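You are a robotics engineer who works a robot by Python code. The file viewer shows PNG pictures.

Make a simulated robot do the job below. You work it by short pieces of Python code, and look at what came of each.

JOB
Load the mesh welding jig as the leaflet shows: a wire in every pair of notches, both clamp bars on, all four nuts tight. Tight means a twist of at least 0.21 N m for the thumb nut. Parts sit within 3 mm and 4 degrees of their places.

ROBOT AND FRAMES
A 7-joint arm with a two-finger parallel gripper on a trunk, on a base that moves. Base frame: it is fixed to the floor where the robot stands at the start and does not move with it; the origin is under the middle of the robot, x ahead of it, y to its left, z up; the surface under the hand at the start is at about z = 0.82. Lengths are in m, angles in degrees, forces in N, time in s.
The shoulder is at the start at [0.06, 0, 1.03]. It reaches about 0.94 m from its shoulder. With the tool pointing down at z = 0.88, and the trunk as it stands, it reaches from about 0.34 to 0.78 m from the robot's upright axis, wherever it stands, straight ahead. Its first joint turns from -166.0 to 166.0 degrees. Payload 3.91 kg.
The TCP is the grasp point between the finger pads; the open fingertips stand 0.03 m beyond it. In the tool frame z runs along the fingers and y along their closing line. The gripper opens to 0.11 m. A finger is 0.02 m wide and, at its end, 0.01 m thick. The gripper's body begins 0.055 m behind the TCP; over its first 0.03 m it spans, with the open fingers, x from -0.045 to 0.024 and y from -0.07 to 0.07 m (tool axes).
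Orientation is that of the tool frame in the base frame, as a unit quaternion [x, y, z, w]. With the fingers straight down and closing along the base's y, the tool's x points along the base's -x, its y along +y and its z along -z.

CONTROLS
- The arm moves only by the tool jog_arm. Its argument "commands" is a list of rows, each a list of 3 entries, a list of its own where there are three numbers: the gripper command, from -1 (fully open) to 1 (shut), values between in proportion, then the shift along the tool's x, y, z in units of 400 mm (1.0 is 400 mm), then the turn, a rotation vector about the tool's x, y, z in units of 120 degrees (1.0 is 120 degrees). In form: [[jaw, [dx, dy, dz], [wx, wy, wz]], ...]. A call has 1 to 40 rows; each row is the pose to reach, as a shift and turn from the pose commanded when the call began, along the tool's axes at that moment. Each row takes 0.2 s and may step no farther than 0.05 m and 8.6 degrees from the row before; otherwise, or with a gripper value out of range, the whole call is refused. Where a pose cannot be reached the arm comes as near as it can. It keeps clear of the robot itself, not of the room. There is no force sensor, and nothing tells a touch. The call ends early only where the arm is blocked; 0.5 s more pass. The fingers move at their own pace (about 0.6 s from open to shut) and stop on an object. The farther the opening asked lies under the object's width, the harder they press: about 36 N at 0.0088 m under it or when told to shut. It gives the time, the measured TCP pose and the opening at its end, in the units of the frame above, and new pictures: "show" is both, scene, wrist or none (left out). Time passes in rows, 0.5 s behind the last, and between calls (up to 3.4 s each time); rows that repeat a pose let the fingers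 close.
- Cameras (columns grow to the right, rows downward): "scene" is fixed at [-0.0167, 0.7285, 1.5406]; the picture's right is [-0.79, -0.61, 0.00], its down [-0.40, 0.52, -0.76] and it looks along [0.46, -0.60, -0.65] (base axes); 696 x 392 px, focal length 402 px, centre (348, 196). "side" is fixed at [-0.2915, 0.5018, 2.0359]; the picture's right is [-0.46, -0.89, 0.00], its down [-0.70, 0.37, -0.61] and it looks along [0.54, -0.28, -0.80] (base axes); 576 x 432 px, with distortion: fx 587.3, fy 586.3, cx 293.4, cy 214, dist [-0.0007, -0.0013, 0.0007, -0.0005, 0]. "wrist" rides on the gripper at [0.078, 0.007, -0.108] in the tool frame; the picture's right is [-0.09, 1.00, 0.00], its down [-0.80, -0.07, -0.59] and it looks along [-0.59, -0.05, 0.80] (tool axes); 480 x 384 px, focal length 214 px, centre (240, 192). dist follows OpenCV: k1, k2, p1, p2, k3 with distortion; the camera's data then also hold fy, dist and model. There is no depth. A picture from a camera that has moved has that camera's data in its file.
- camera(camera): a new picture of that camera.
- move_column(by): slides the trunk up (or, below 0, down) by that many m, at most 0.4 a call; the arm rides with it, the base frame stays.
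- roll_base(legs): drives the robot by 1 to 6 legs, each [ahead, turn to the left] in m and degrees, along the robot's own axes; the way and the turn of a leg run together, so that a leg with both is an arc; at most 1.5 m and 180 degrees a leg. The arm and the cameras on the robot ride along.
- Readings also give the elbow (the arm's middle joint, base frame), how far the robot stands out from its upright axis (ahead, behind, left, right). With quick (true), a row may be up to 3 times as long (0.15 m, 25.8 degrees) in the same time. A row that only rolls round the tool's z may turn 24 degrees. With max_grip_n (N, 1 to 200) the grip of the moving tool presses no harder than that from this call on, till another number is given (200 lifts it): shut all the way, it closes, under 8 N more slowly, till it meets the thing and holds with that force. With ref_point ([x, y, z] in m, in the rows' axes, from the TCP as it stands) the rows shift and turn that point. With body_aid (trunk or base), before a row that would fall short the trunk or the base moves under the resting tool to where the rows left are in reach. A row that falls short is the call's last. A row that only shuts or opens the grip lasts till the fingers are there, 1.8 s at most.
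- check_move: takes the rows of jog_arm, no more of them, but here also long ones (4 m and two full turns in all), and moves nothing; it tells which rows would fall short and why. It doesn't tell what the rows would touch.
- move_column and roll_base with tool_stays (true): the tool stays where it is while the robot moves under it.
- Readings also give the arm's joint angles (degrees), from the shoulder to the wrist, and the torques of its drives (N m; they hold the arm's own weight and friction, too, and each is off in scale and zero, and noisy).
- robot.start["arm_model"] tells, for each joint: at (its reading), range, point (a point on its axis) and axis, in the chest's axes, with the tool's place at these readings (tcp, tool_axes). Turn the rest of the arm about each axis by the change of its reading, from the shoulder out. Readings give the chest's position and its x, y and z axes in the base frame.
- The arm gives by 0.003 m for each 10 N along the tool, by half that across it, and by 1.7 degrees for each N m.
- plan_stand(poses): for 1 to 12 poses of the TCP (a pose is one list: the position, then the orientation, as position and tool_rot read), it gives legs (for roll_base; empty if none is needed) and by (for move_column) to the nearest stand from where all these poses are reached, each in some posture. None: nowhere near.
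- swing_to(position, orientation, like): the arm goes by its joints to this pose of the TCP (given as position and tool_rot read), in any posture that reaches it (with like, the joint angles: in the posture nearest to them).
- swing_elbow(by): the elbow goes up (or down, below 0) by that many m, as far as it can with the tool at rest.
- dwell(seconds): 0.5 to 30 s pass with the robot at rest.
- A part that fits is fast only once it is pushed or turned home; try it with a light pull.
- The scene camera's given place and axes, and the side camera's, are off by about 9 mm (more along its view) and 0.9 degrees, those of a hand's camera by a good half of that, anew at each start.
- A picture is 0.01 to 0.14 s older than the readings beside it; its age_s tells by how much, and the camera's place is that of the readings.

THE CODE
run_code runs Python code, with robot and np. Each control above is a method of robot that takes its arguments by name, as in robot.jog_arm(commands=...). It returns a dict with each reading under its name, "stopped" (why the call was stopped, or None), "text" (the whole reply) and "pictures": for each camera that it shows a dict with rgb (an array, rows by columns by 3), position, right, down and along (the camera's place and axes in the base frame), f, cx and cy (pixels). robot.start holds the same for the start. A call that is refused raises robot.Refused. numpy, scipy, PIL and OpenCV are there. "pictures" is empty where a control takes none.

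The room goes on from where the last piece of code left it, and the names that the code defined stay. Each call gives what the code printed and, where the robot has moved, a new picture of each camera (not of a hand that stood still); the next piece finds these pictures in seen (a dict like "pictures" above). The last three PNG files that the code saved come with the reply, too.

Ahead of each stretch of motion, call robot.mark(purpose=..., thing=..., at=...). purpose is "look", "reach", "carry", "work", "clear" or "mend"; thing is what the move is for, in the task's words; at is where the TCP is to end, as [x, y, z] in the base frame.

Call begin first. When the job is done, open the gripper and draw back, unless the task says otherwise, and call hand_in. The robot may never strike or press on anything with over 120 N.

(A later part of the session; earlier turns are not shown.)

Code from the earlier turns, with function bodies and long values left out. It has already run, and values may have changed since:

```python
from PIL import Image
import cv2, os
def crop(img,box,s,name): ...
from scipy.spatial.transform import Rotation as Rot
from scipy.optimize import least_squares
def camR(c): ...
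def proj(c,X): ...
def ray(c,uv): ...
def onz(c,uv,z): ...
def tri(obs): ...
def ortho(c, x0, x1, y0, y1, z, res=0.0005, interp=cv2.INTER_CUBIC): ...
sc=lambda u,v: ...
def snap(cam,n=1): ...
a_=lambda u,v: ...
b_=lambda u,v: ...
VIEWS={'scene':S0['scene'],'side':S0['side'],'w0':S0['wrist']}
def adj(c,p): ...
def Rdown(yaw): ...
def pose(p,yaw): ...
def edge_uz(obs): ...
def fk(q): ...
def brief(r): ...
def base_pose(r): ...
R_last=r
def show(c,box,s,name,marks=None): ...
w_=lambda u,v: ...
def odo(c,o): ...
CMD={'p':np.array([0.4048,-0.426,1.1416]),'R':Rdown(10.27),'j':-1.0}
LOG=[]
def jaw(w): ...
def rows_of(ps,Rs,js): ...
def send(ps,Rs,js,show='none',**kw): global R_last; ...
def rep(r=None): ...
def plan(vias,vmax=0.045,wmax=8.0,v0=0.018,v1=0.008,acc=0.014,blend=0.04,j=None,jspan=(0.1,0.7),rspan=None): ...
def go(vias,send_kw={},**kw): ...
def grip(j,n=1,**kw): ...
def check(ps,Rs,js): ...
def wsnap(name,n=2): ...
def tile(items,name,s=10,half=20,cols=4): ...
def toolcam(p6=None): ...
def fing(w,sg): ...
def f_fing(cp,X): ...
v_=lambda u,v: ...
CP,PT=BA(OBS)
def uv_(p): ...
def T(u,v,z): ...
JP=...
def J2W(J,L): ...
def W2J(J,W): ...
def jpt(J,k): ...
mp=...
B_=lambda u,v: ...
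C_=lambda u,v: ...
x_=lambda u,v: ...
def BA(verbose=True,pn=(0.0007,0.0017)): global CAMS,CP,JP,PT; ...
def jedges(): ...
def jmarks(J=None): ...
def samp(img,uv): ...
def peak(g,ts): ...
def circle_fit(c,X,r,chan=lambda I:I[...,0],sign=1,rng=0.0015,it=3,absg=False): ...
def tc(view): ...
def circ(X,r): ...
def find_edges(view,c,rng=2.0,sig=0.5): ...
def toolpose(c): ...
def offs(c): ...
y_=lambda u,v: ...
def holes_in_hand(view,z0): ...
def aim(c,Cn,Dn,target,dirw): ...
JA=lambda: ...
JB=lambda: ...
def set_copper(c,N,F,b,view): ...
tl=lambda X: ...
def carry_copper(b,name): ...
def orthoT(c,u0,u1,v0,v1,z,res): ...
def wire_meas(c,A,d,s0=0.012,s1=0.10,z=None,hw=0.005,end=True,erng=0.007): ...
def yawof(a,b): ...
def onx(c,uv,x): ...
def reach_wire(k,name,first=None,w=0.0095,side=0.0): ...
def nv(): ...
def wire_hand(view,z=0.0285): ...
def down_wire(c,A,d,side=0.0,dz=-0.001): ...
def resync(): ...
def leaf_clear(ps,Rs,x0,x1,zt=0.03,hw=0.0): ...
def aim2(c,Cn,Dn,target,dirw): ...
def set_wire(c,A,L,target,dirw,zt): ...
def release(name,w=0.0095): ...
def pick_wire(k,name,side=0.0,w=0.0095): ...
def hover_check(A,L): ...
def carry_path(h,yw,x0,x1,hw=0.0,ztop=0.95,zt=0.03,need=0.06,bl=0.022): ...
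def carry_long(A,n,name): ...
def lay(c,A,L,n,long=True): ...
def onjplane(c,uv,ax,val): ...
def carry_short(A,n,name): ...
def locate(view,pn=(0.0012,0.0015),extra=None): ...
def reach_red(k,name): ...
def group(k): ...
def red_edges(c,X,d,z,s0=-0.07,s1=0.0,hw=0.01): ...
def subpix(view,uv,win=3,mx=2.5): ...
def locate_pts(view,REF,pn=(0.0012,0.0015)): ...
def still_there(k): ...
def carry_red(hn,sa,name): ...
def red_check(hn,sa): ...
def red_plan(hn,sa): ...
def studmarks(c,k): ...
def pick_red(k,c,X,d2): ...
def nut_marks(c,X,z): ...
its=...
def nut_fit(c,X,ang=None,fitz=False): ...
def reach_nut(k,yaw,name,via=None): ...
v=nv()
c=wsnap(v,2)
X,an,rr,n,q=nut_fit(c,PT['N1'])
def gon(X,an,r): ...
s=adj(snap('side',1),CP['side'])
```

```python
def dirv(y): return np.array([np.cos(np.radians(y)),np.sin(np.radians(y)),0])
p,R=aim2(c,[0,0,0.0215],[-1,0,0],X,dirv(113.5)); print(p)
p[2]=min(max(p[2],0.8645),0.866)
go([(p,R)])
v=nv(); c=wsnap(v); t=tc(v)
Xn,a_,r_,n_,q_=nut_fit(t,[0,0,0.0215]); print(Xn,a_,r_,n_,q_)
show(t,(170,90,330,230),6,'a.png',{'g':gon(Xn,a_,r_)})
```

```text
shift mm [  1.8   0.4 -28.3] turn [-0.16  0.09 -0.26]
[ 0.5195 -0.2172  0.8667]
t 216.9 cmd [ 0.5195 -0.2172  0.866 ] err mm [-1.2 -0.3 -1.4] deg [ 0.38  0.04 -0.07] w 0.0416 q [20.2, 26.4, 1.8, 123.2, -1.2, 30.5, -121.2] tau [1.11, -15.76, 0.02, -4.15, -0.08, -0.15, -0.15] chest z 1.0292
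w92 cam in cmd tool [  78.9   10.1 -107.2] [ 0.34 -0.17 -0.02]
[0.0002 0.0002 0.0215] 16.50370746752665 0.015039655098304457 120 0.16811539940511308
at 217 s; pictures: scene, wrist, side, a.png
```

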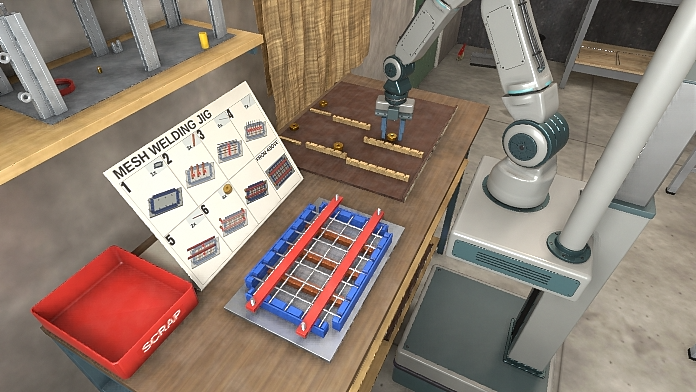

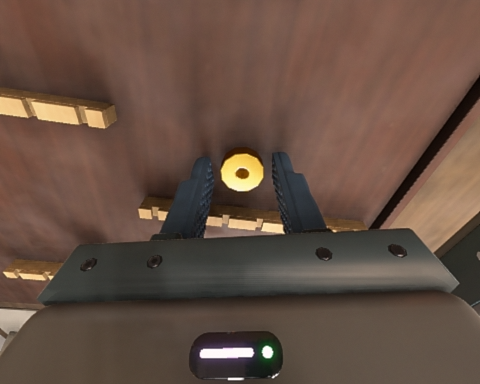

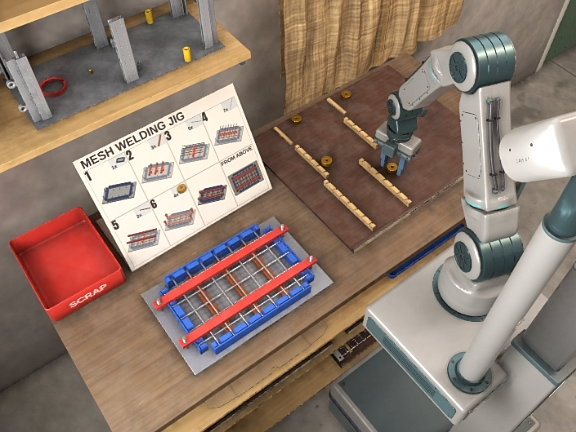

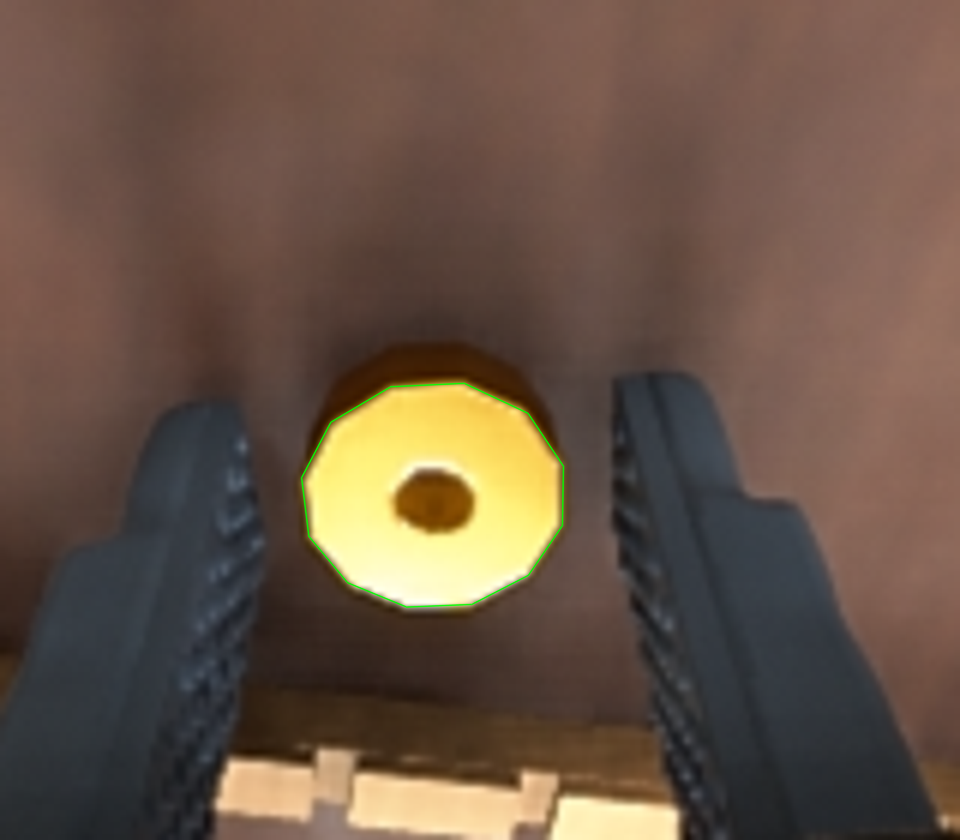

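```python
grip(1.0,max_grip_n=20)
v=nv(); c=wsnap(v); t=tc(v)
Xn,a_,r_,n_,q_=nut_fit(t,[0,0,0.0215]); print(Xn,a_,r_,n_,q_)
show(t,(170,90,330,230),6,'a.png',{'g':gon(Xn,a_,r_)})
ST={k:J2W(JP,jpt(JP,mp[k])) for k in ('s1','s2','s3','s4')}; print(ST)
h=np.r_[ST['s2'][:2],0.927]
pl=plan([(np.r_[CMD['p'][:2],0.955],CMD['R'],0.04),(h+[0,0,0.03],Rdown(200),0.03),(h,None)])
print(len(pl[0]),check(*pl))
```

```text
t 217.9 cmd [ 0.5195 -0.2172  0.866 ] err mm [-2.2 -1.  -1. ] deg [ 0.1  -0.19 -0.07] w 0.0285 q [19.9, 26.3, 1.6, 123.5, -1.4, 30.1, -120.8] tau [1.33, -15.0, -0.1, -4.85, -0.04, -0.06, -0.14] chest z 1.0292
w93 cam in cmd tool [  76.5   10.6 -107.2] [ 0.42  0.09 -0.02]
[0.0007 0.     0.0215] 15.903091610814801 0.01501574054039356 120 0.232429571900992
{'s1': array([0.4555, 0.1453, 0.878 ]), 's2': array([0.3431, 0.1261, 0.878 ]), 's3': array([0.3979, 0.482 , 0.878 ]), 's4': array([0.2855, 0.4628, 0.878 ])}
15 every row is in reach
at 218 s; pictures: scene, wrist, side, a.png
```

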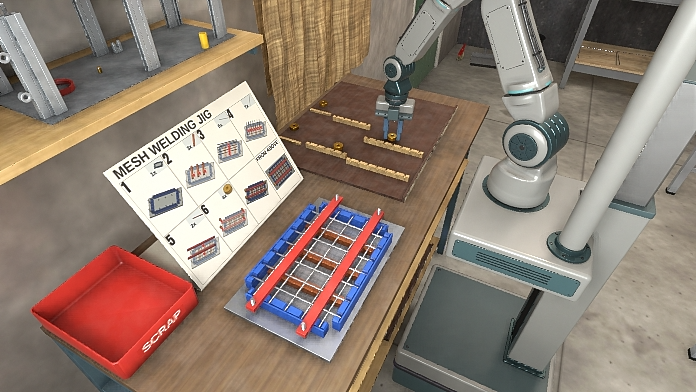

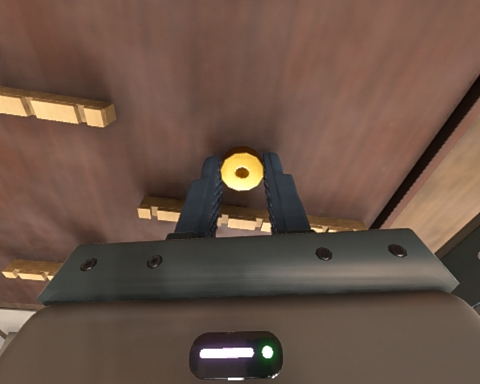

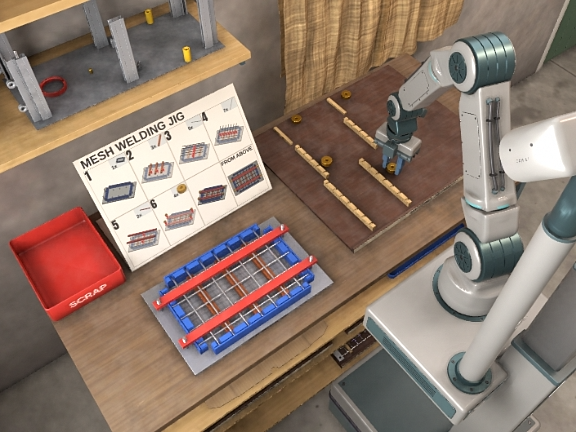

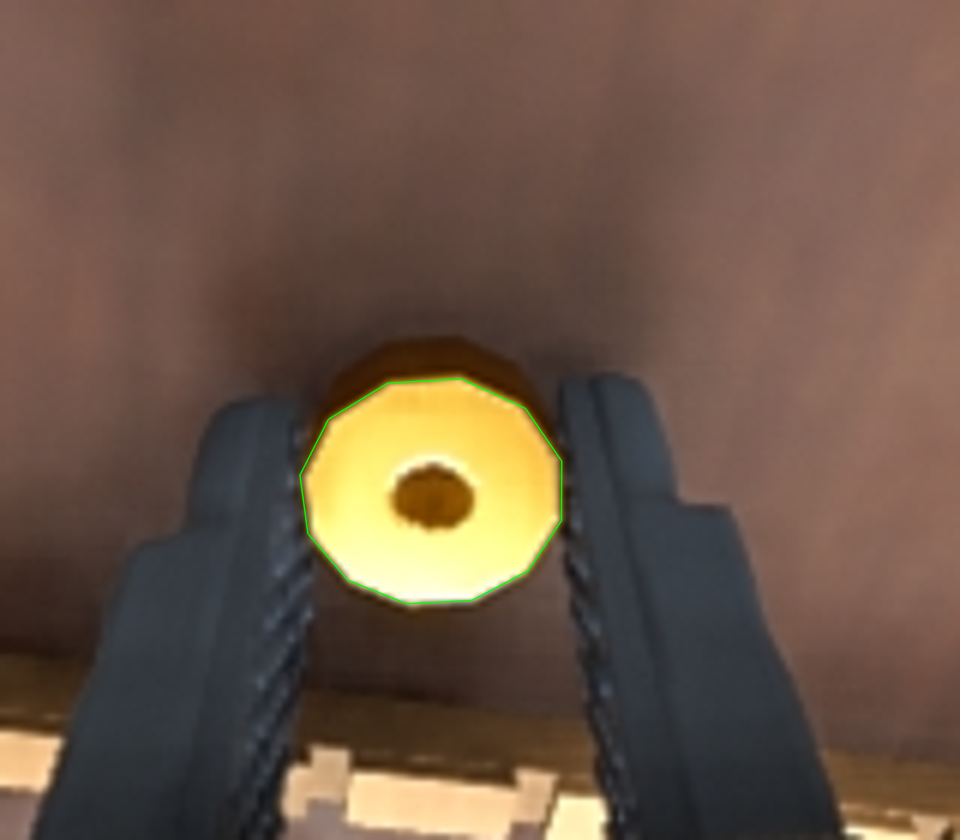

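```python
robot.mark(purpose='carry',thing='thumb nut 1',at=[ST['s2'][0],ST['s2'][1],0.913])
r=send(*pl); rep(r)
v=nv(); c,E=locate((wsnap(v),v)[1]); offs(c); t=tc(v)
Xn,a_,r_,n_,q_=nut_fit(t,[0,0,0.0215]); print(Xn,a_,r_,n_,q_)
show(t,(170,90,330,230),6,'a.png',{'g':gon(Xn,a_,r_)})
show(c,(0,0,480,260),2.5,'b.png',jmarks())
```

```text
t 221.4 cmd [0.3431 0.1261 0.927 ] err mm [0.3 2.  1.1] deg [ 0.02 -0.11 -0.19] w 0.0287 q [-11.8, 16.0, 32.0, 129.1, -13.8, 38.0, -135.7] tau [1.33, -11.49, 0.57, -5.12, -0.05, -0.15, -0.15] chest z 1.0292
w94 cam in cmd tool [  77.5    5.3 -109.8] [0.11 0.28 0.3 ]
w94 edges 15 inliers 61 med px 0.1 corr [-0.  -1.4 -1.3  0.3 -0.  -0. ]
true-cmd mm [0.6 2.1 0.9] deg [ 0.21 -0.24 -0.3 ] | in jig [-0.056  -0.1689  0.9279] yaw-jig -170.01
[ 0.0014 -0.0002  0.0215] 15.652361622684788 0.014741196374369091 119 0.1698671728299888
at 221 s; pictures: scene, wrist, side, a.png, b.png
```

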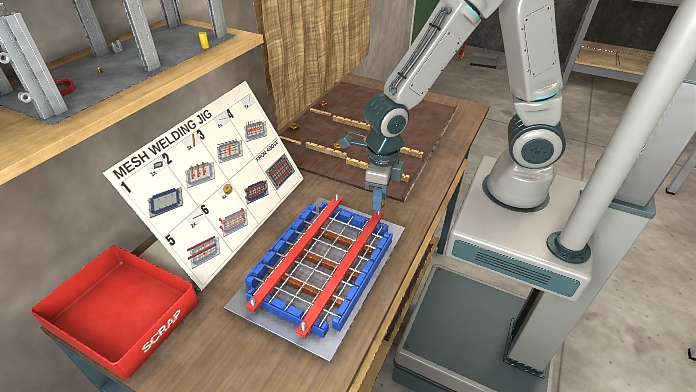

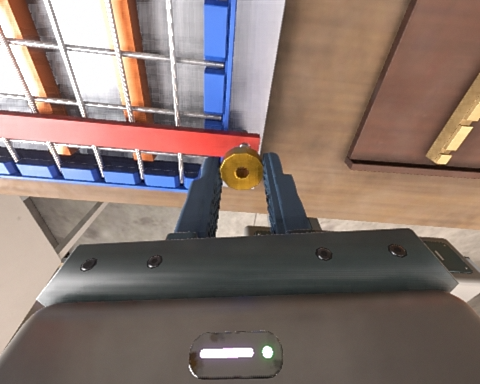

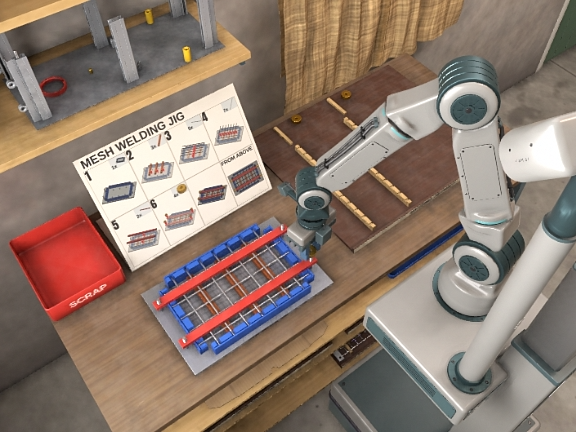

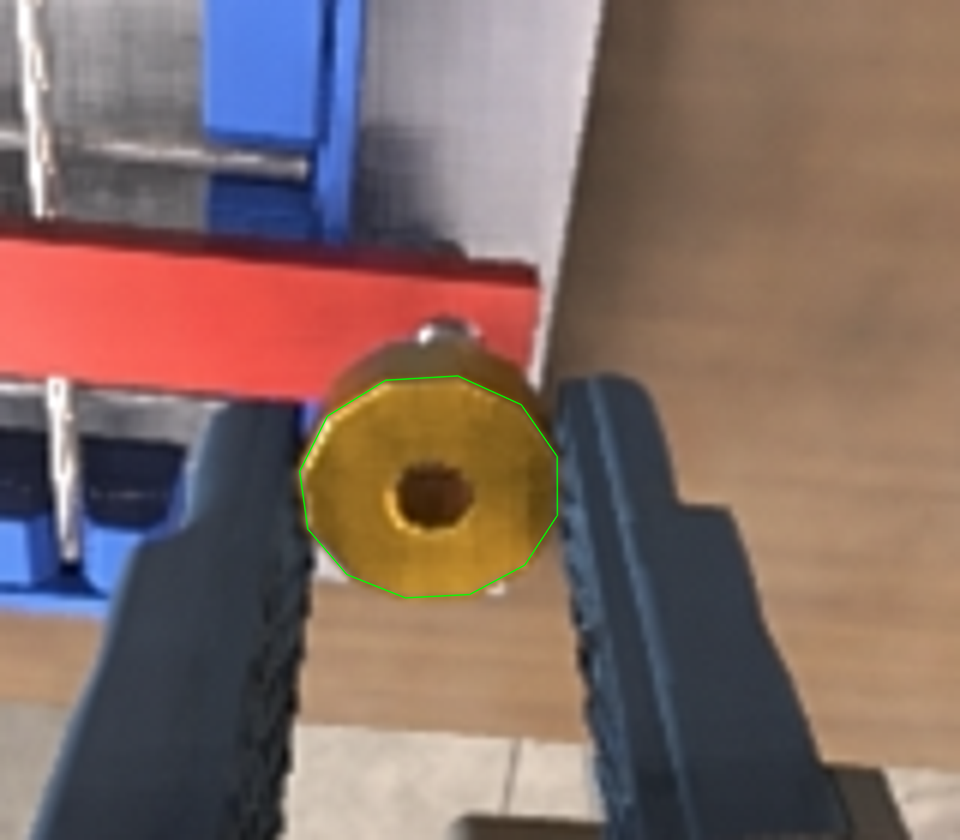

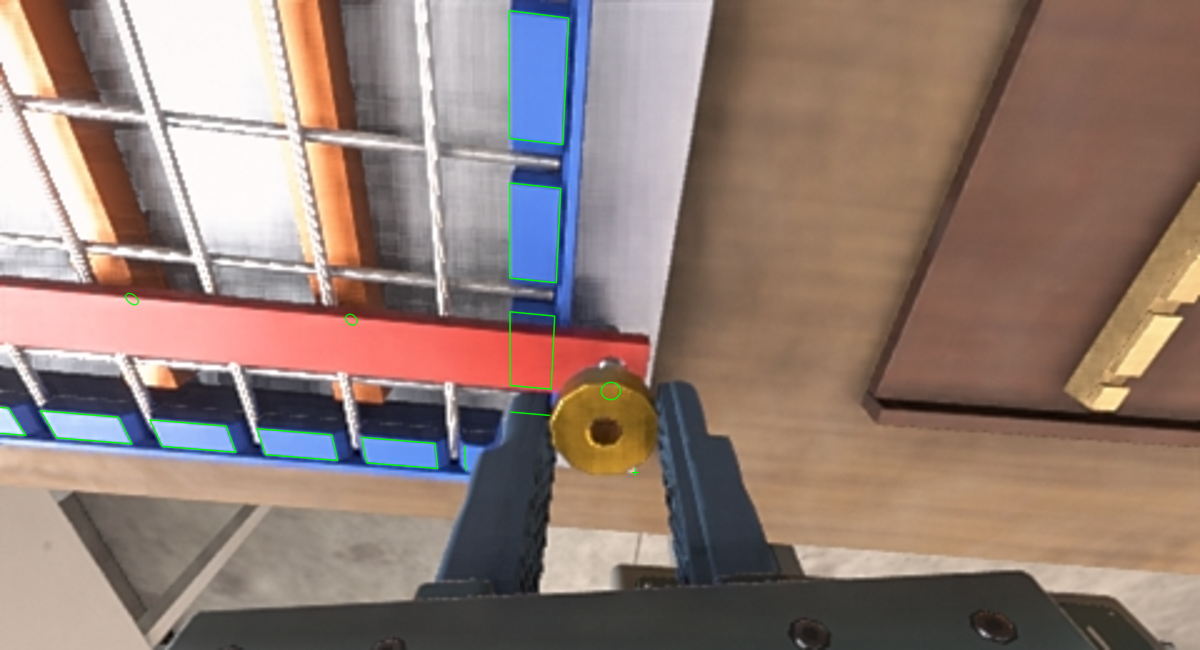

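```python
NO=np.array([0.0007,0,0.0215])
def nutrel(c,k,NO_=None):
    p,R=toolpose(c); n=NO if NO_ is None else NO_
    b=p+R.apply(n+[0,0,0.0155]); e=W2J(JP,b)-W2J(JP,ST[k])
    print('nut bottom - stud top (a,b,z) mm',(e*1000).round(2),'tilt',np.degrees(np.cross(R.apply([0,0,1]),[0,0,-1])).round(2)[:2]); return b-ST[k]
def aim_nut(c,k,dz,yaw):
    return aim2(c,NO+[0,0,0.0155],[-1,0,0],ST[k]+[0,0,dz],dirv(yaw))
nutrel(c,'s2')
p,R=aim_nut(c,'s2',0.002,228); print(p)
go([(p,R)])
v=nv(); c,E=locate((wsnap(v),v)[1]); offs(c); nutrel(c,'s2')
show(c,(0,0,480,260),2.5,'b.png',jmarks())
```

```text
nut bottom - stud top (a,b,z) mm [ 1.84  2.18 12.84] tilt [-0.21  0.24]
shift mm [ -1.1  -2.6 -10.8] turn [-0.26  0.18 28.3 ]
[0.342  0.1235 0.9162]
t 223.0 cmd [0.342  0.1235 0.9162] err mm [-0.5  1.2  0.2] deg [ 0.29 -0.37 -0.25] w 0.0287 q [-6.7, 18.1, 37.9, 130.5, -18.8, 36.5, -159.2] tau [1.25, -11.64, 1.58, -4.83, -0.02, -0.09, -0.12] chest z 1.0292
w95 cam in cmd tool [  76.     6.9 -109.2] [0.12 0.5  0.4 ]
w95 edges 17 inliers 67 med px 0.16 corr [-0.2 -1.1 -1.2  0.3  0.4  0.1]
true-cmd mm [-0.4  0.3  0.1] deg [ 0.45 -0.27 -0.39] | in jig [-0.0589 -0.1728  0.9163] yaw-jig -141.8
nut bottom - stud top (a,b,z) mm [-1.21 -1.52  1.24] tilt [-0.15  0.16]
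at 223 s; pictures: scene, wrist, side, b.png
```

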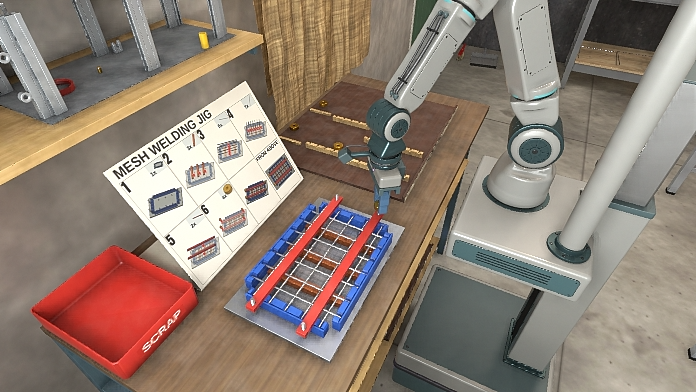

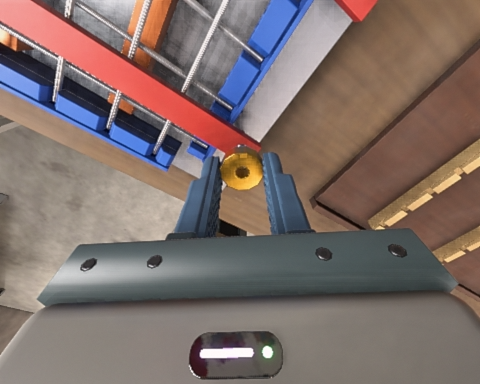

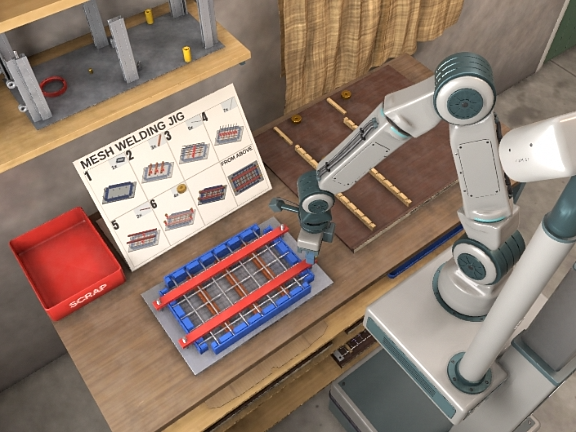

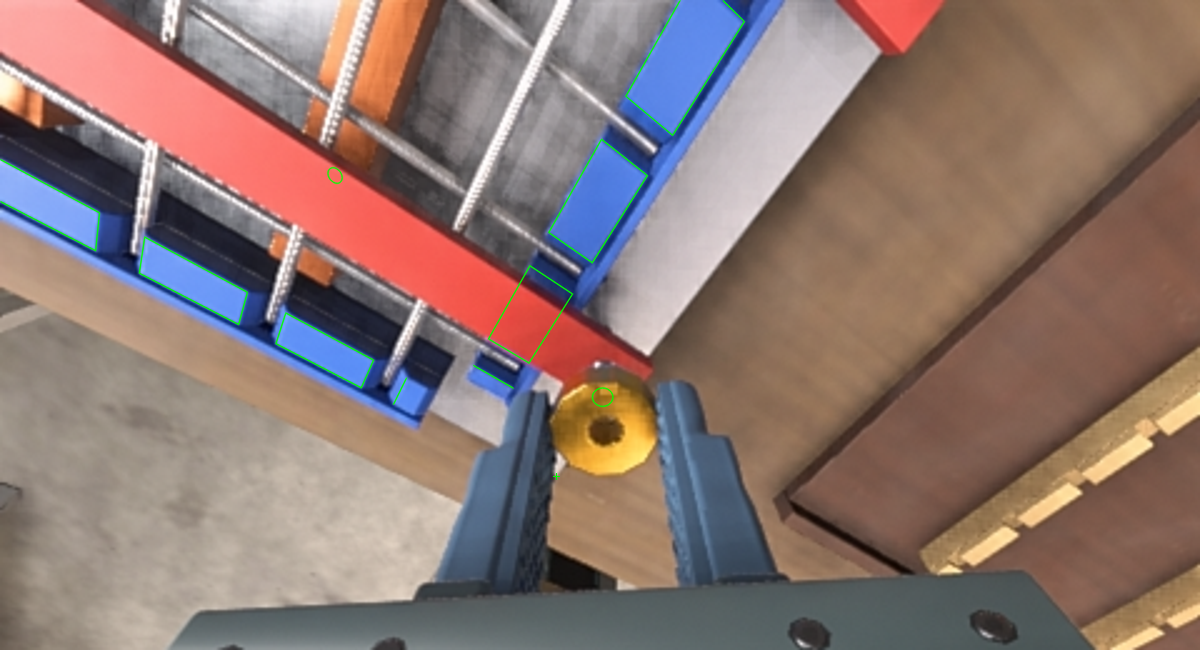

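```python
e=nutrel(c,'s2')
p=CMD['p']-np.r_[e[:2],0]
r=send([p],[CMD['R']],[1.0]); rep(r)
v=nv(); c,E=locate((wsnap(v),v)[1]); offs(c); e=nutrel(c,'s2')
```

```text
nut bottom - stud top (a,b,z) mm [-1.21 -1.52  1.24] tilt [-0.15  0.16]
t 223.4 cmd [0.3429 0.1252 0.9162] err mm [0.2 0.4 0.1] deg [ 0.29 -0.37 -0.4 ] w 0.0287 q [-6.8, 18.3, 37.7, 130.1, -19.0, 36.7, -159.1] tau [0.62, -10.89, 1.43, -5.26, -0.12, -0.01, -0.09] chest z 1.0292
w96 cam in cmd tool [  76.8    6.8 -109. ] [0.09 0.45 0.48]
w96 edges 17 inliers 67 med px 0.16 corr [ 0.6 -0.8 -1.2  0.3  0.4  0. ]
true-cmd mm [0.3 0.2 0.1] deg [ 0.39 -0.26 -0.47] | in jig [-0.057  -0.1716  0.9162] yaw-jig -141.88
nut bottom - stud top (a,b,z) mm [ 0.71 -0.28  1.23] tilt [-0.09  0.15]
at 223 s; pictures: scene, wrist, side
```

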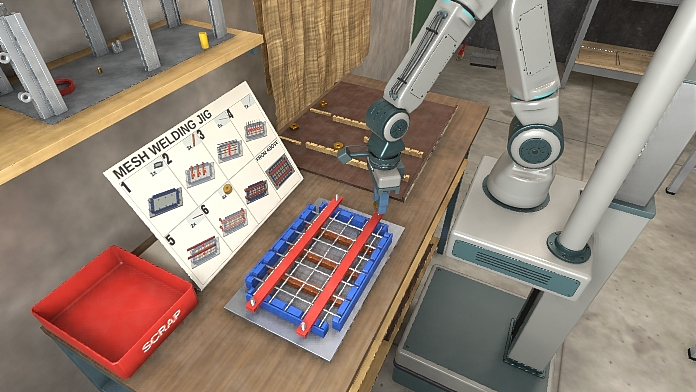

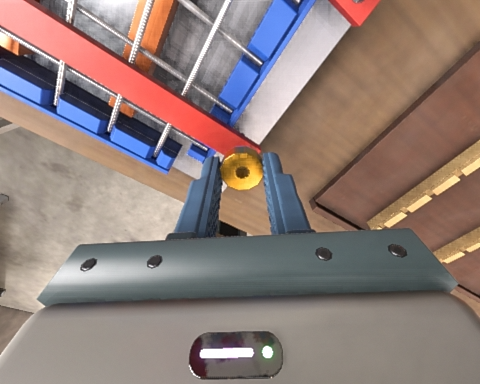

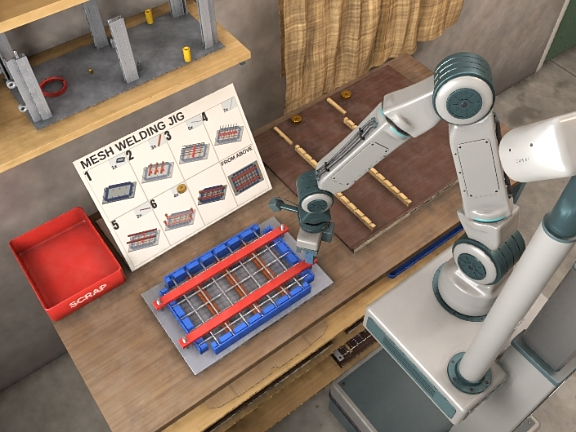

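```python
p=CMD['p']-np.r_[e[:2]*0.6,0.004]
r=send([(p+CMD['p'])/2,p],[CMD['R']]*2,[1.0]*2); rep(r)
v=nv(); c,E=locate((wsnap(v),v)[1]); offs(c); e=nutrel(c,'s2'); t=tc(v)
Xn,a_,r_,n_,q_=nut_fit(t,[0,0,0.0215]); print(Xn,a_,r_,n_,q_)
show(t,(170,90,330,230),6,'a.png',{'g':gon(NO,15.7,0.015)})
```

```text
t 224.3 cmd [0.3425 0.1253 0.9122] err mm [-1.1  1.3 -0.5] deg [ 0.39 -0.32  0.11] w 0.0287 q [-7.4, 18.9, 37.4, 130.4, -19.9, 36.0, -158.6] tau [1.11, -11.76, 1.77, -4.87, 0.06, -0.06, -0.14] chest z 1.0292
w97 cam in cmd tool [  76.4    4.7 -108.6] [ 0.04  0.52 -0.06]
w97 edges 18 inliers 69 med px 0.13 corr [ 1.1 -0.6 -1.3  0.3 -0.1  0.9]
true-cmd mm [-0.6  0.4 -0.3] deg [ 0.4  -0.34  0.02] | in jig [-0.0583 -0.171   0.9119] yaw-jig -141.39
nut bottom - stud top (a,b,z) mm [-0.58  0.3  -3.1 ] tilt [-0.11  0.23]
[ 0.0011 -0.0001  0.0215] 13.981147703430056 0.014722343262702808 120 0.19454330850580873
at 224 s; pictures: scene, wrist, side, a.png
```

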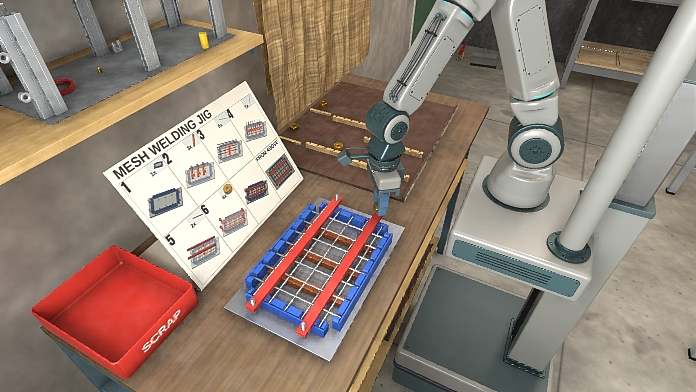

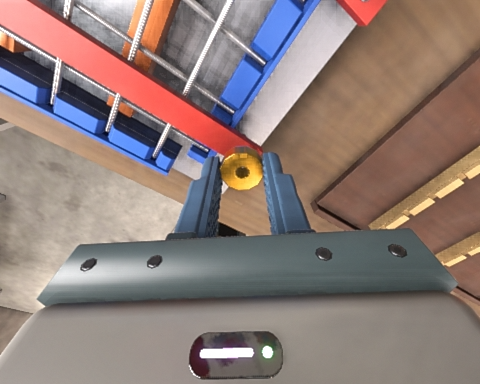

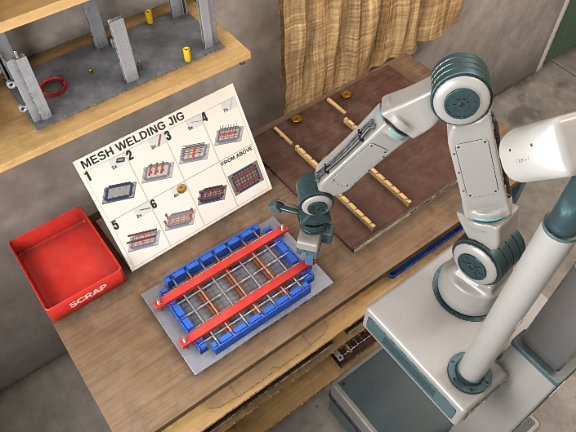

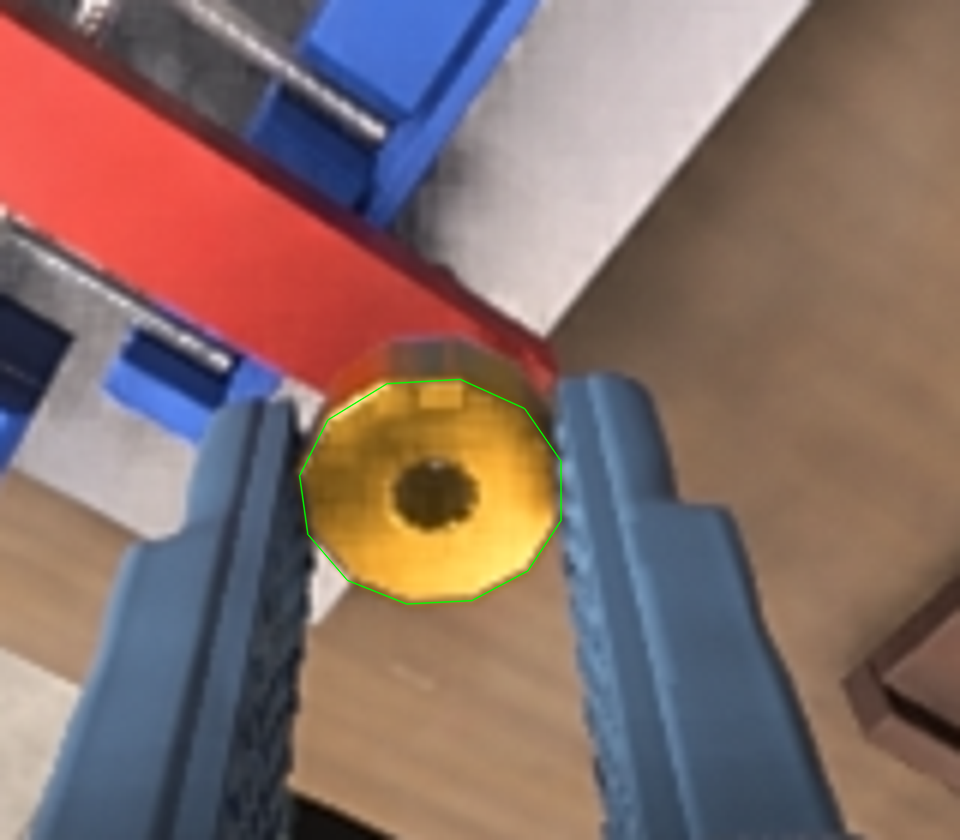

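```python
def look(k,name='a.png'):
    global v,c,E,e,t
    v=nv(); c,E=locate((wsnap(v),v)[1]); offs(c); e=nutrel(c,k); t=tc(v)
    Xn,a_,r_,n_,q_=nut_fit(t,[0,0,0.0215]); print('nut in hand',Xn,round(a_,1),round(r_,5),n_,round(q_,2))
    show(t,(170,90,330,230),6,name,{'g':gon(NO,15.7,0.015)})
p=CMD['p']-np.r_[e[:2]*0.5,0.003]
r=send([(p+CMD['p'])/2,p],[CMD['R']]*2,[1.0]*2); rep(r)
look('s2')
```

```text
t 225.1 cmd [0.3428 0.1252 0.9092] err mm [-0.8  0.6  1. ] deg [ 0.34 -0.21  0.11] w 0.0287 q [-7.6, 19.4, 37.1, 130.4, -20.3, 35.6, -158.1] tau [0.37, -11.8, 1.27, -4.88, -0.07, -0.03, -0.07] chest z 1.0292
w98 cam in cmd tool [  76.9    6.1 -109.2] [ 0.09  0.45 -0.03]
w98 edges 18 inliers 70 med px 0.15 corr [-0.4 -1.  -0.5  0.3  0.   0.4]
true-cmd mm [-0.6  0.8 -0.4] deg [ 0.39 -0.25  0.01] | in jig [-0.0579 -0.1708  0.9088] yaw-jig -141.4
nut bottom - stud top (a,b,z) mm [-0.27  0.48 -6.23] tilt [-0.1   0.14]
nut in hand [ 0.0011 -0.0001  0.0215] 15.5 0.01475 120 0.17
at 225 s; pictures: scene, wrist, side, a.png
```

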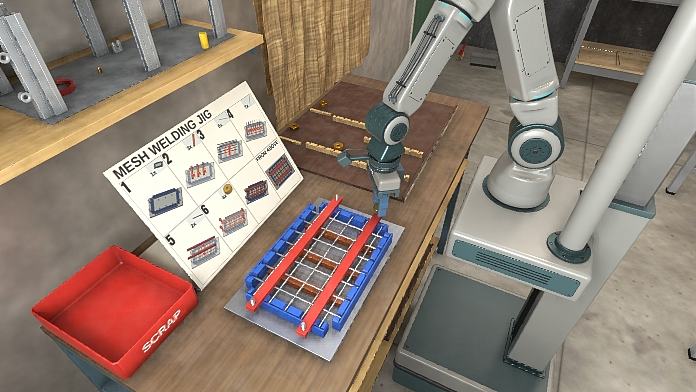

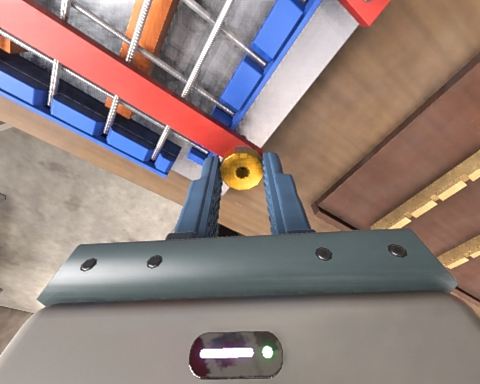

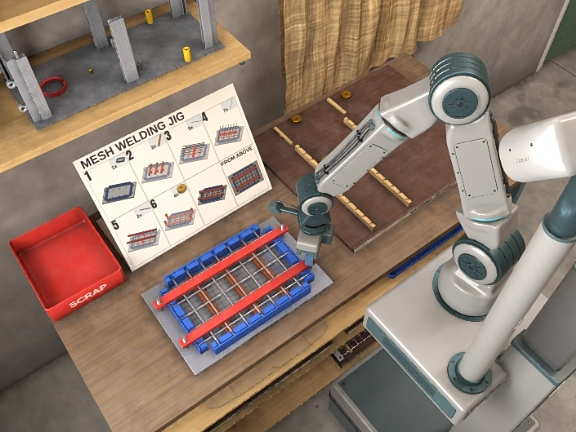

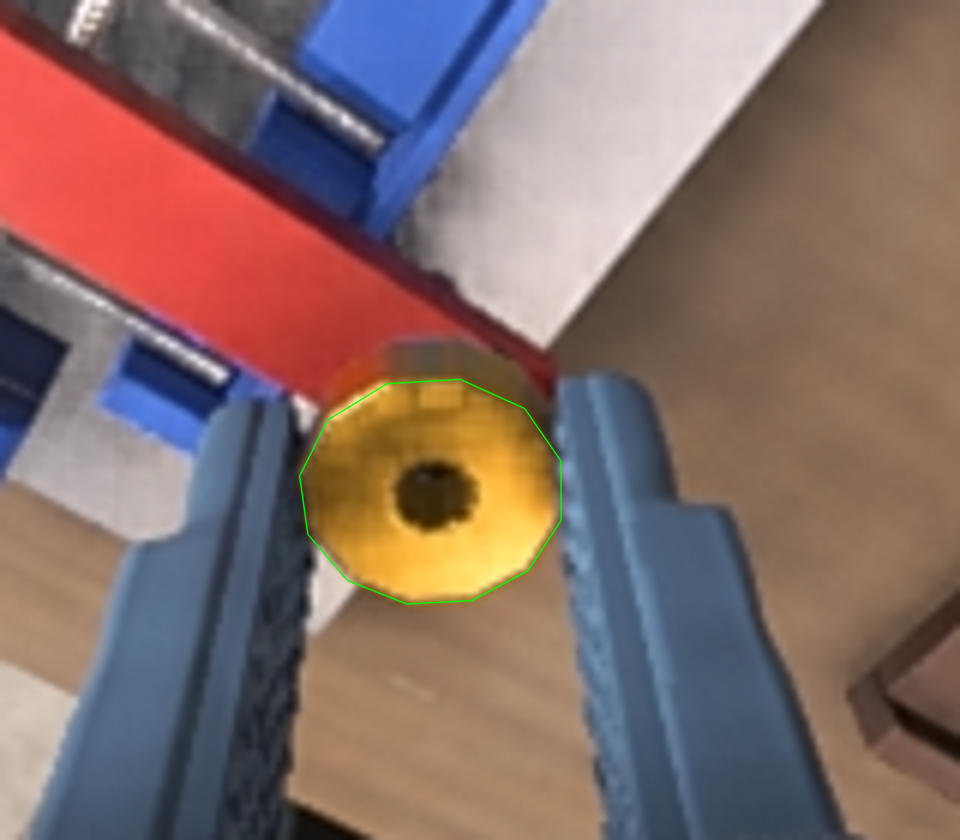

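```python
p=CMD['p']-np.r_[e[:2]*0.5,0.003]
r=send([(p+CMD['p'])/2,p],[CMD['R']]*2,[1.0]*2); rep(r)
look('s2')
```

```text
t 225.6 cmd [0.3429 0.125  0.9062] err mm [0.1 0.4 1.4] deg [ 0.3  -0.11  0.11] w 0.0283 q [-7.6, 19.6, 37.0, 130.5, -20.6, 35.2, -158.1] tau [1.25, -11.08, 1.58, -4.37, -0.15, -0.11, -0.07] chest z 1.0292
w99 cam in cmd tool [  75.9    6.6 -109.5] [ 0.19  0.43 -0.11]
w99 edges 18 inliers 70 med px 0.11 corr [-0.4 -1.5 -1.5  0.2 -0.3  1.3]
true-cmd mm [-0.2  0.4  0.5] deg [ 0.43 -0.17  0.04] | in jig [-0.0575 -0.1714  0.9067] yaw-jig -141.37
nut bottom - stud top (a,b,z) mm [ 0.12 -0.1  -8.35] tilt [-0.14  0.06]
nut in hand [ 0.0012 -0.      0.0215] 14.5 0.01469 120 0.19
at 226 s; pictures: scene, wrist, side, a.png
```

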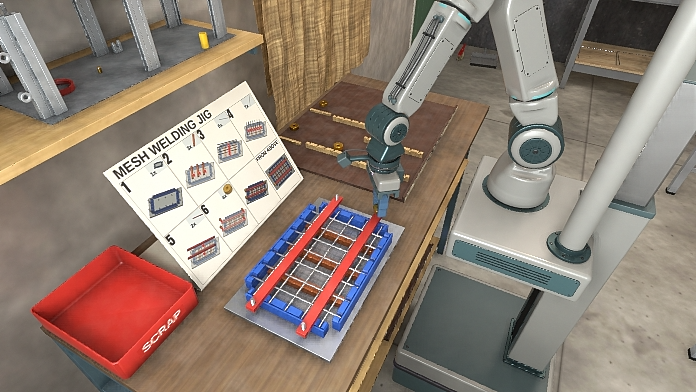

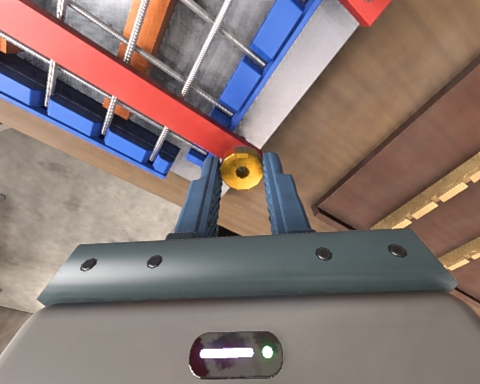

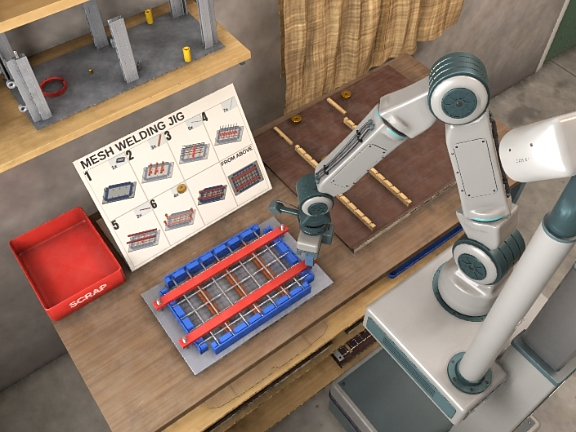

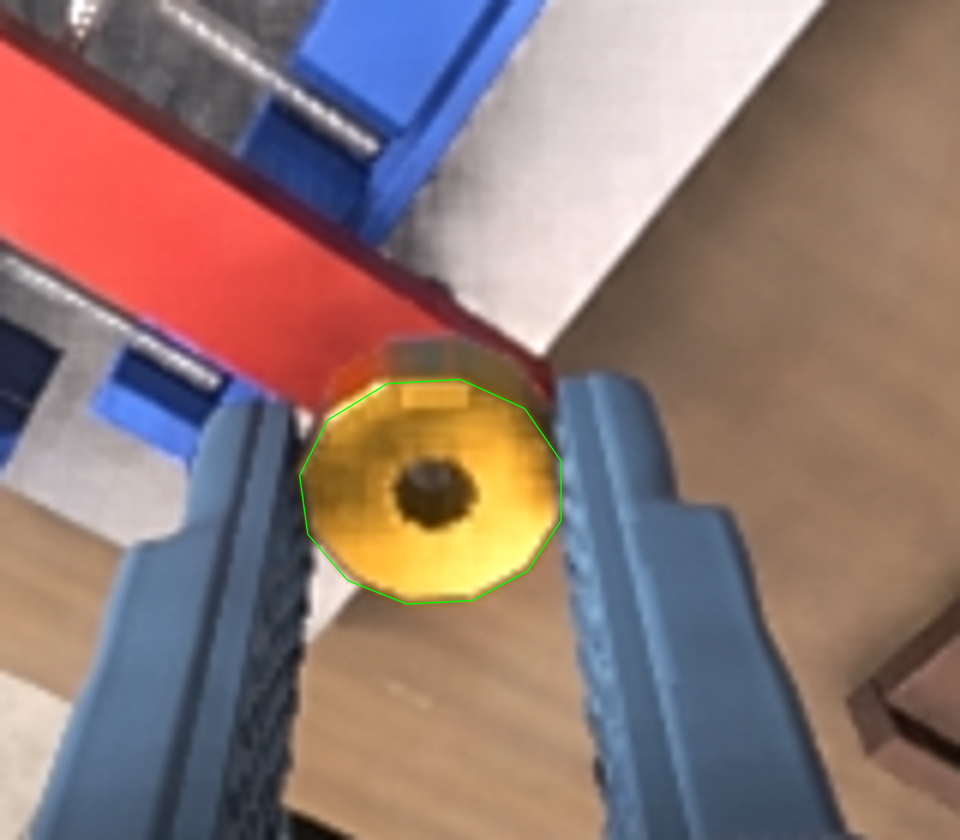

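```python
def turn(deg,dz=0.0,j=None,step=22.0,piv=None,dxy=(0,0),**kw):
    """clockwise (tightening) by deg about the nut's axis, sinking dz"""
    global R_last
    j=CMD['j'] if j is None else j; piv=np.r_[NO[:2],0] if piv is None else np.asarray(piv,float)
    n=max(1,int(np.ceil(abs(deg)/step))); p0,R0=CMD['p'].copy(),CMD['R']; rows=[]
    for i in range(1,n+1):
        f=i/n; Q=Rot.from_euler('z',deg*f,degrees=True)
        d=piv-Q.apply(piv)+R0.inv().apply(np.array([dxy[0],dxy[1],-dz])*f)
        rows.append([float(j),(d/0.4).tolist(),[0,0,deg*f/120]])
    r=robot.jog_arm(commands=rows,**kw); R_last=r
    CMD.update(p=p0+R0.apply(d),R=R0*Q,j=j); LOG.append((CMD['p'].copy(),CMD['R'],{a:b for a,b in r.items() if a!='pictures'}))
    rep(r)
    if r['stopped'] or 'short' in r['text']: print('STOPPED',r['text']); raise RuntimeError('stopped')
    return r
robot.mark(purpose='work',thing='thumb nut 1',at=[ST['s2'][0],ST['s2'][1],0.902])
try:
    turn(110,0.0012)
except robot.Refused as ex:
    print('refused',ex)
else:
    look('s2')
```

```text
t 227.0 cmd [0.3431 0.1261 0.905 ] err mm [0.2 1.5 1. ] deg [-0.08 -0.29 -0.3 ] w 0.0285 q [-31.0, 16.9, 10.8, 130.2, -6.3, 33.6, -61.2] tau [1.05, -11.67, 0.61, -4.32, 0.08, -0.4, -0.17] chest z 1.0289
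w100 cam in cmd tool [  77.    8. -110.] [0.27 0.25 0.24]
w100 edges 19 inliers 59 med px 0.13 corr [-0.8 -0.1 -0.7 -0.4 -0.6  0.7]
true-cmd mm [-0.1  0.8  1.4] deg [-0.07 -0.36 -0.29] | in jig [-0.057  -0.17    0.9064] yaw-jig 108.3
nut bottom - stud top (a,b,z) mm [ 0.35 -0.14 -8.63] tilt [0.37 0.25]
nut in hand [0.0008 0.0001 0.0215] 14.1 0.01486 96 0.15
at 227 s; pictures: scene, wrist, side, a.png
```

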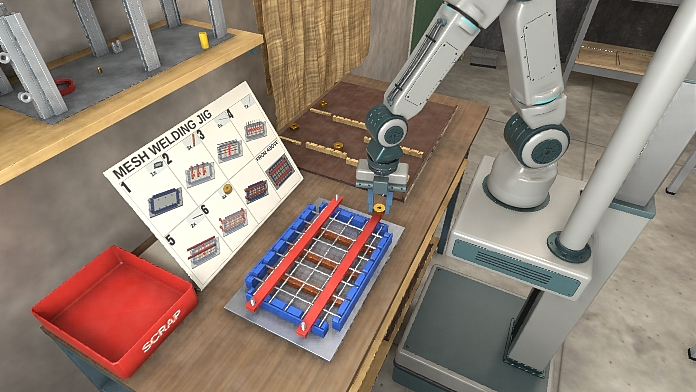

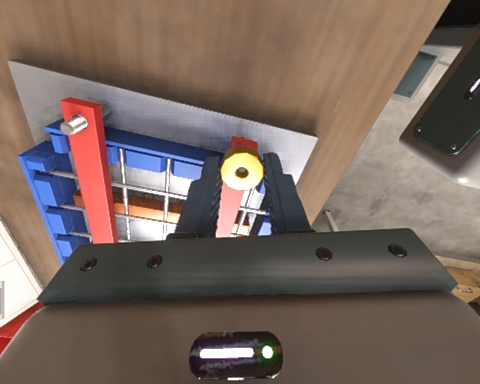

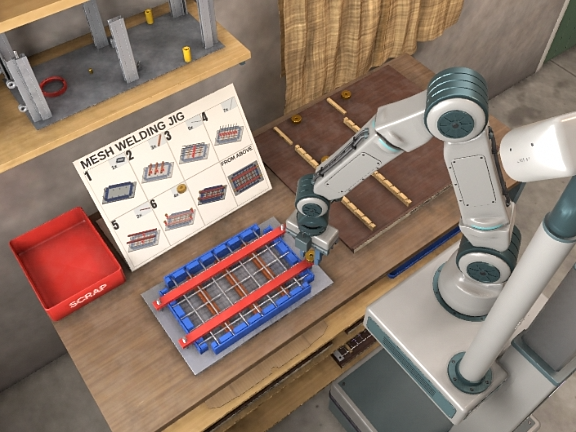

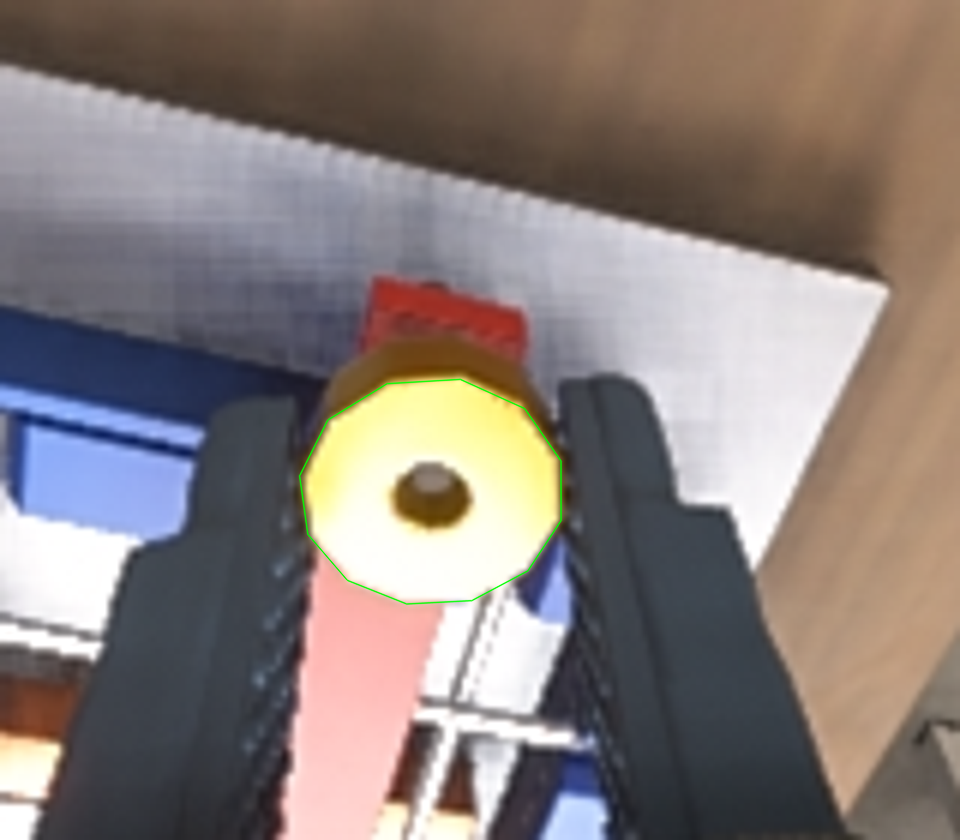

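```python
turn(230,0.0004)
look('s2')
```

```text
t 229.6 cmd [0.3432 0.1248 0.9046] err mm [ 0.5 -0.4  1.5] deg [ 0.3  -0.11 -0.22] w 0.0285 q [-75.7, 20.8, -40.3, 130.4, 23.1, 35.8, 140.3] tau [0.48, -10.14, -2.32, -4.26, -0.17, -0.17, -0.1] chest z 1.03
w101 cam in cmd tool [  76.     7.4 -109. ] [0.05 0.19 0.22]
w101 edges 17 inliers 64 med px 0.12 corr [-1.1 -1.5 -2.6  0.3  0.3 -0.6]
true-cmd mm [-0.2  0.7  1.1] deg [ 0.22 -0.03 -0.18] | in jig [-0.0573 -0.1713  0.9057] yaw-jig -121.59
nut bottom - stud top (a,b,z) mm [ 0.07  0.07 -9.36] tilt [ 0.08 -0.09]
nut in hand [ 0.0012 -0.0001  0.0215] 16.7 0.01487 96 0.19
at 230 s; pictures: scene, wrist, side, a.png
```

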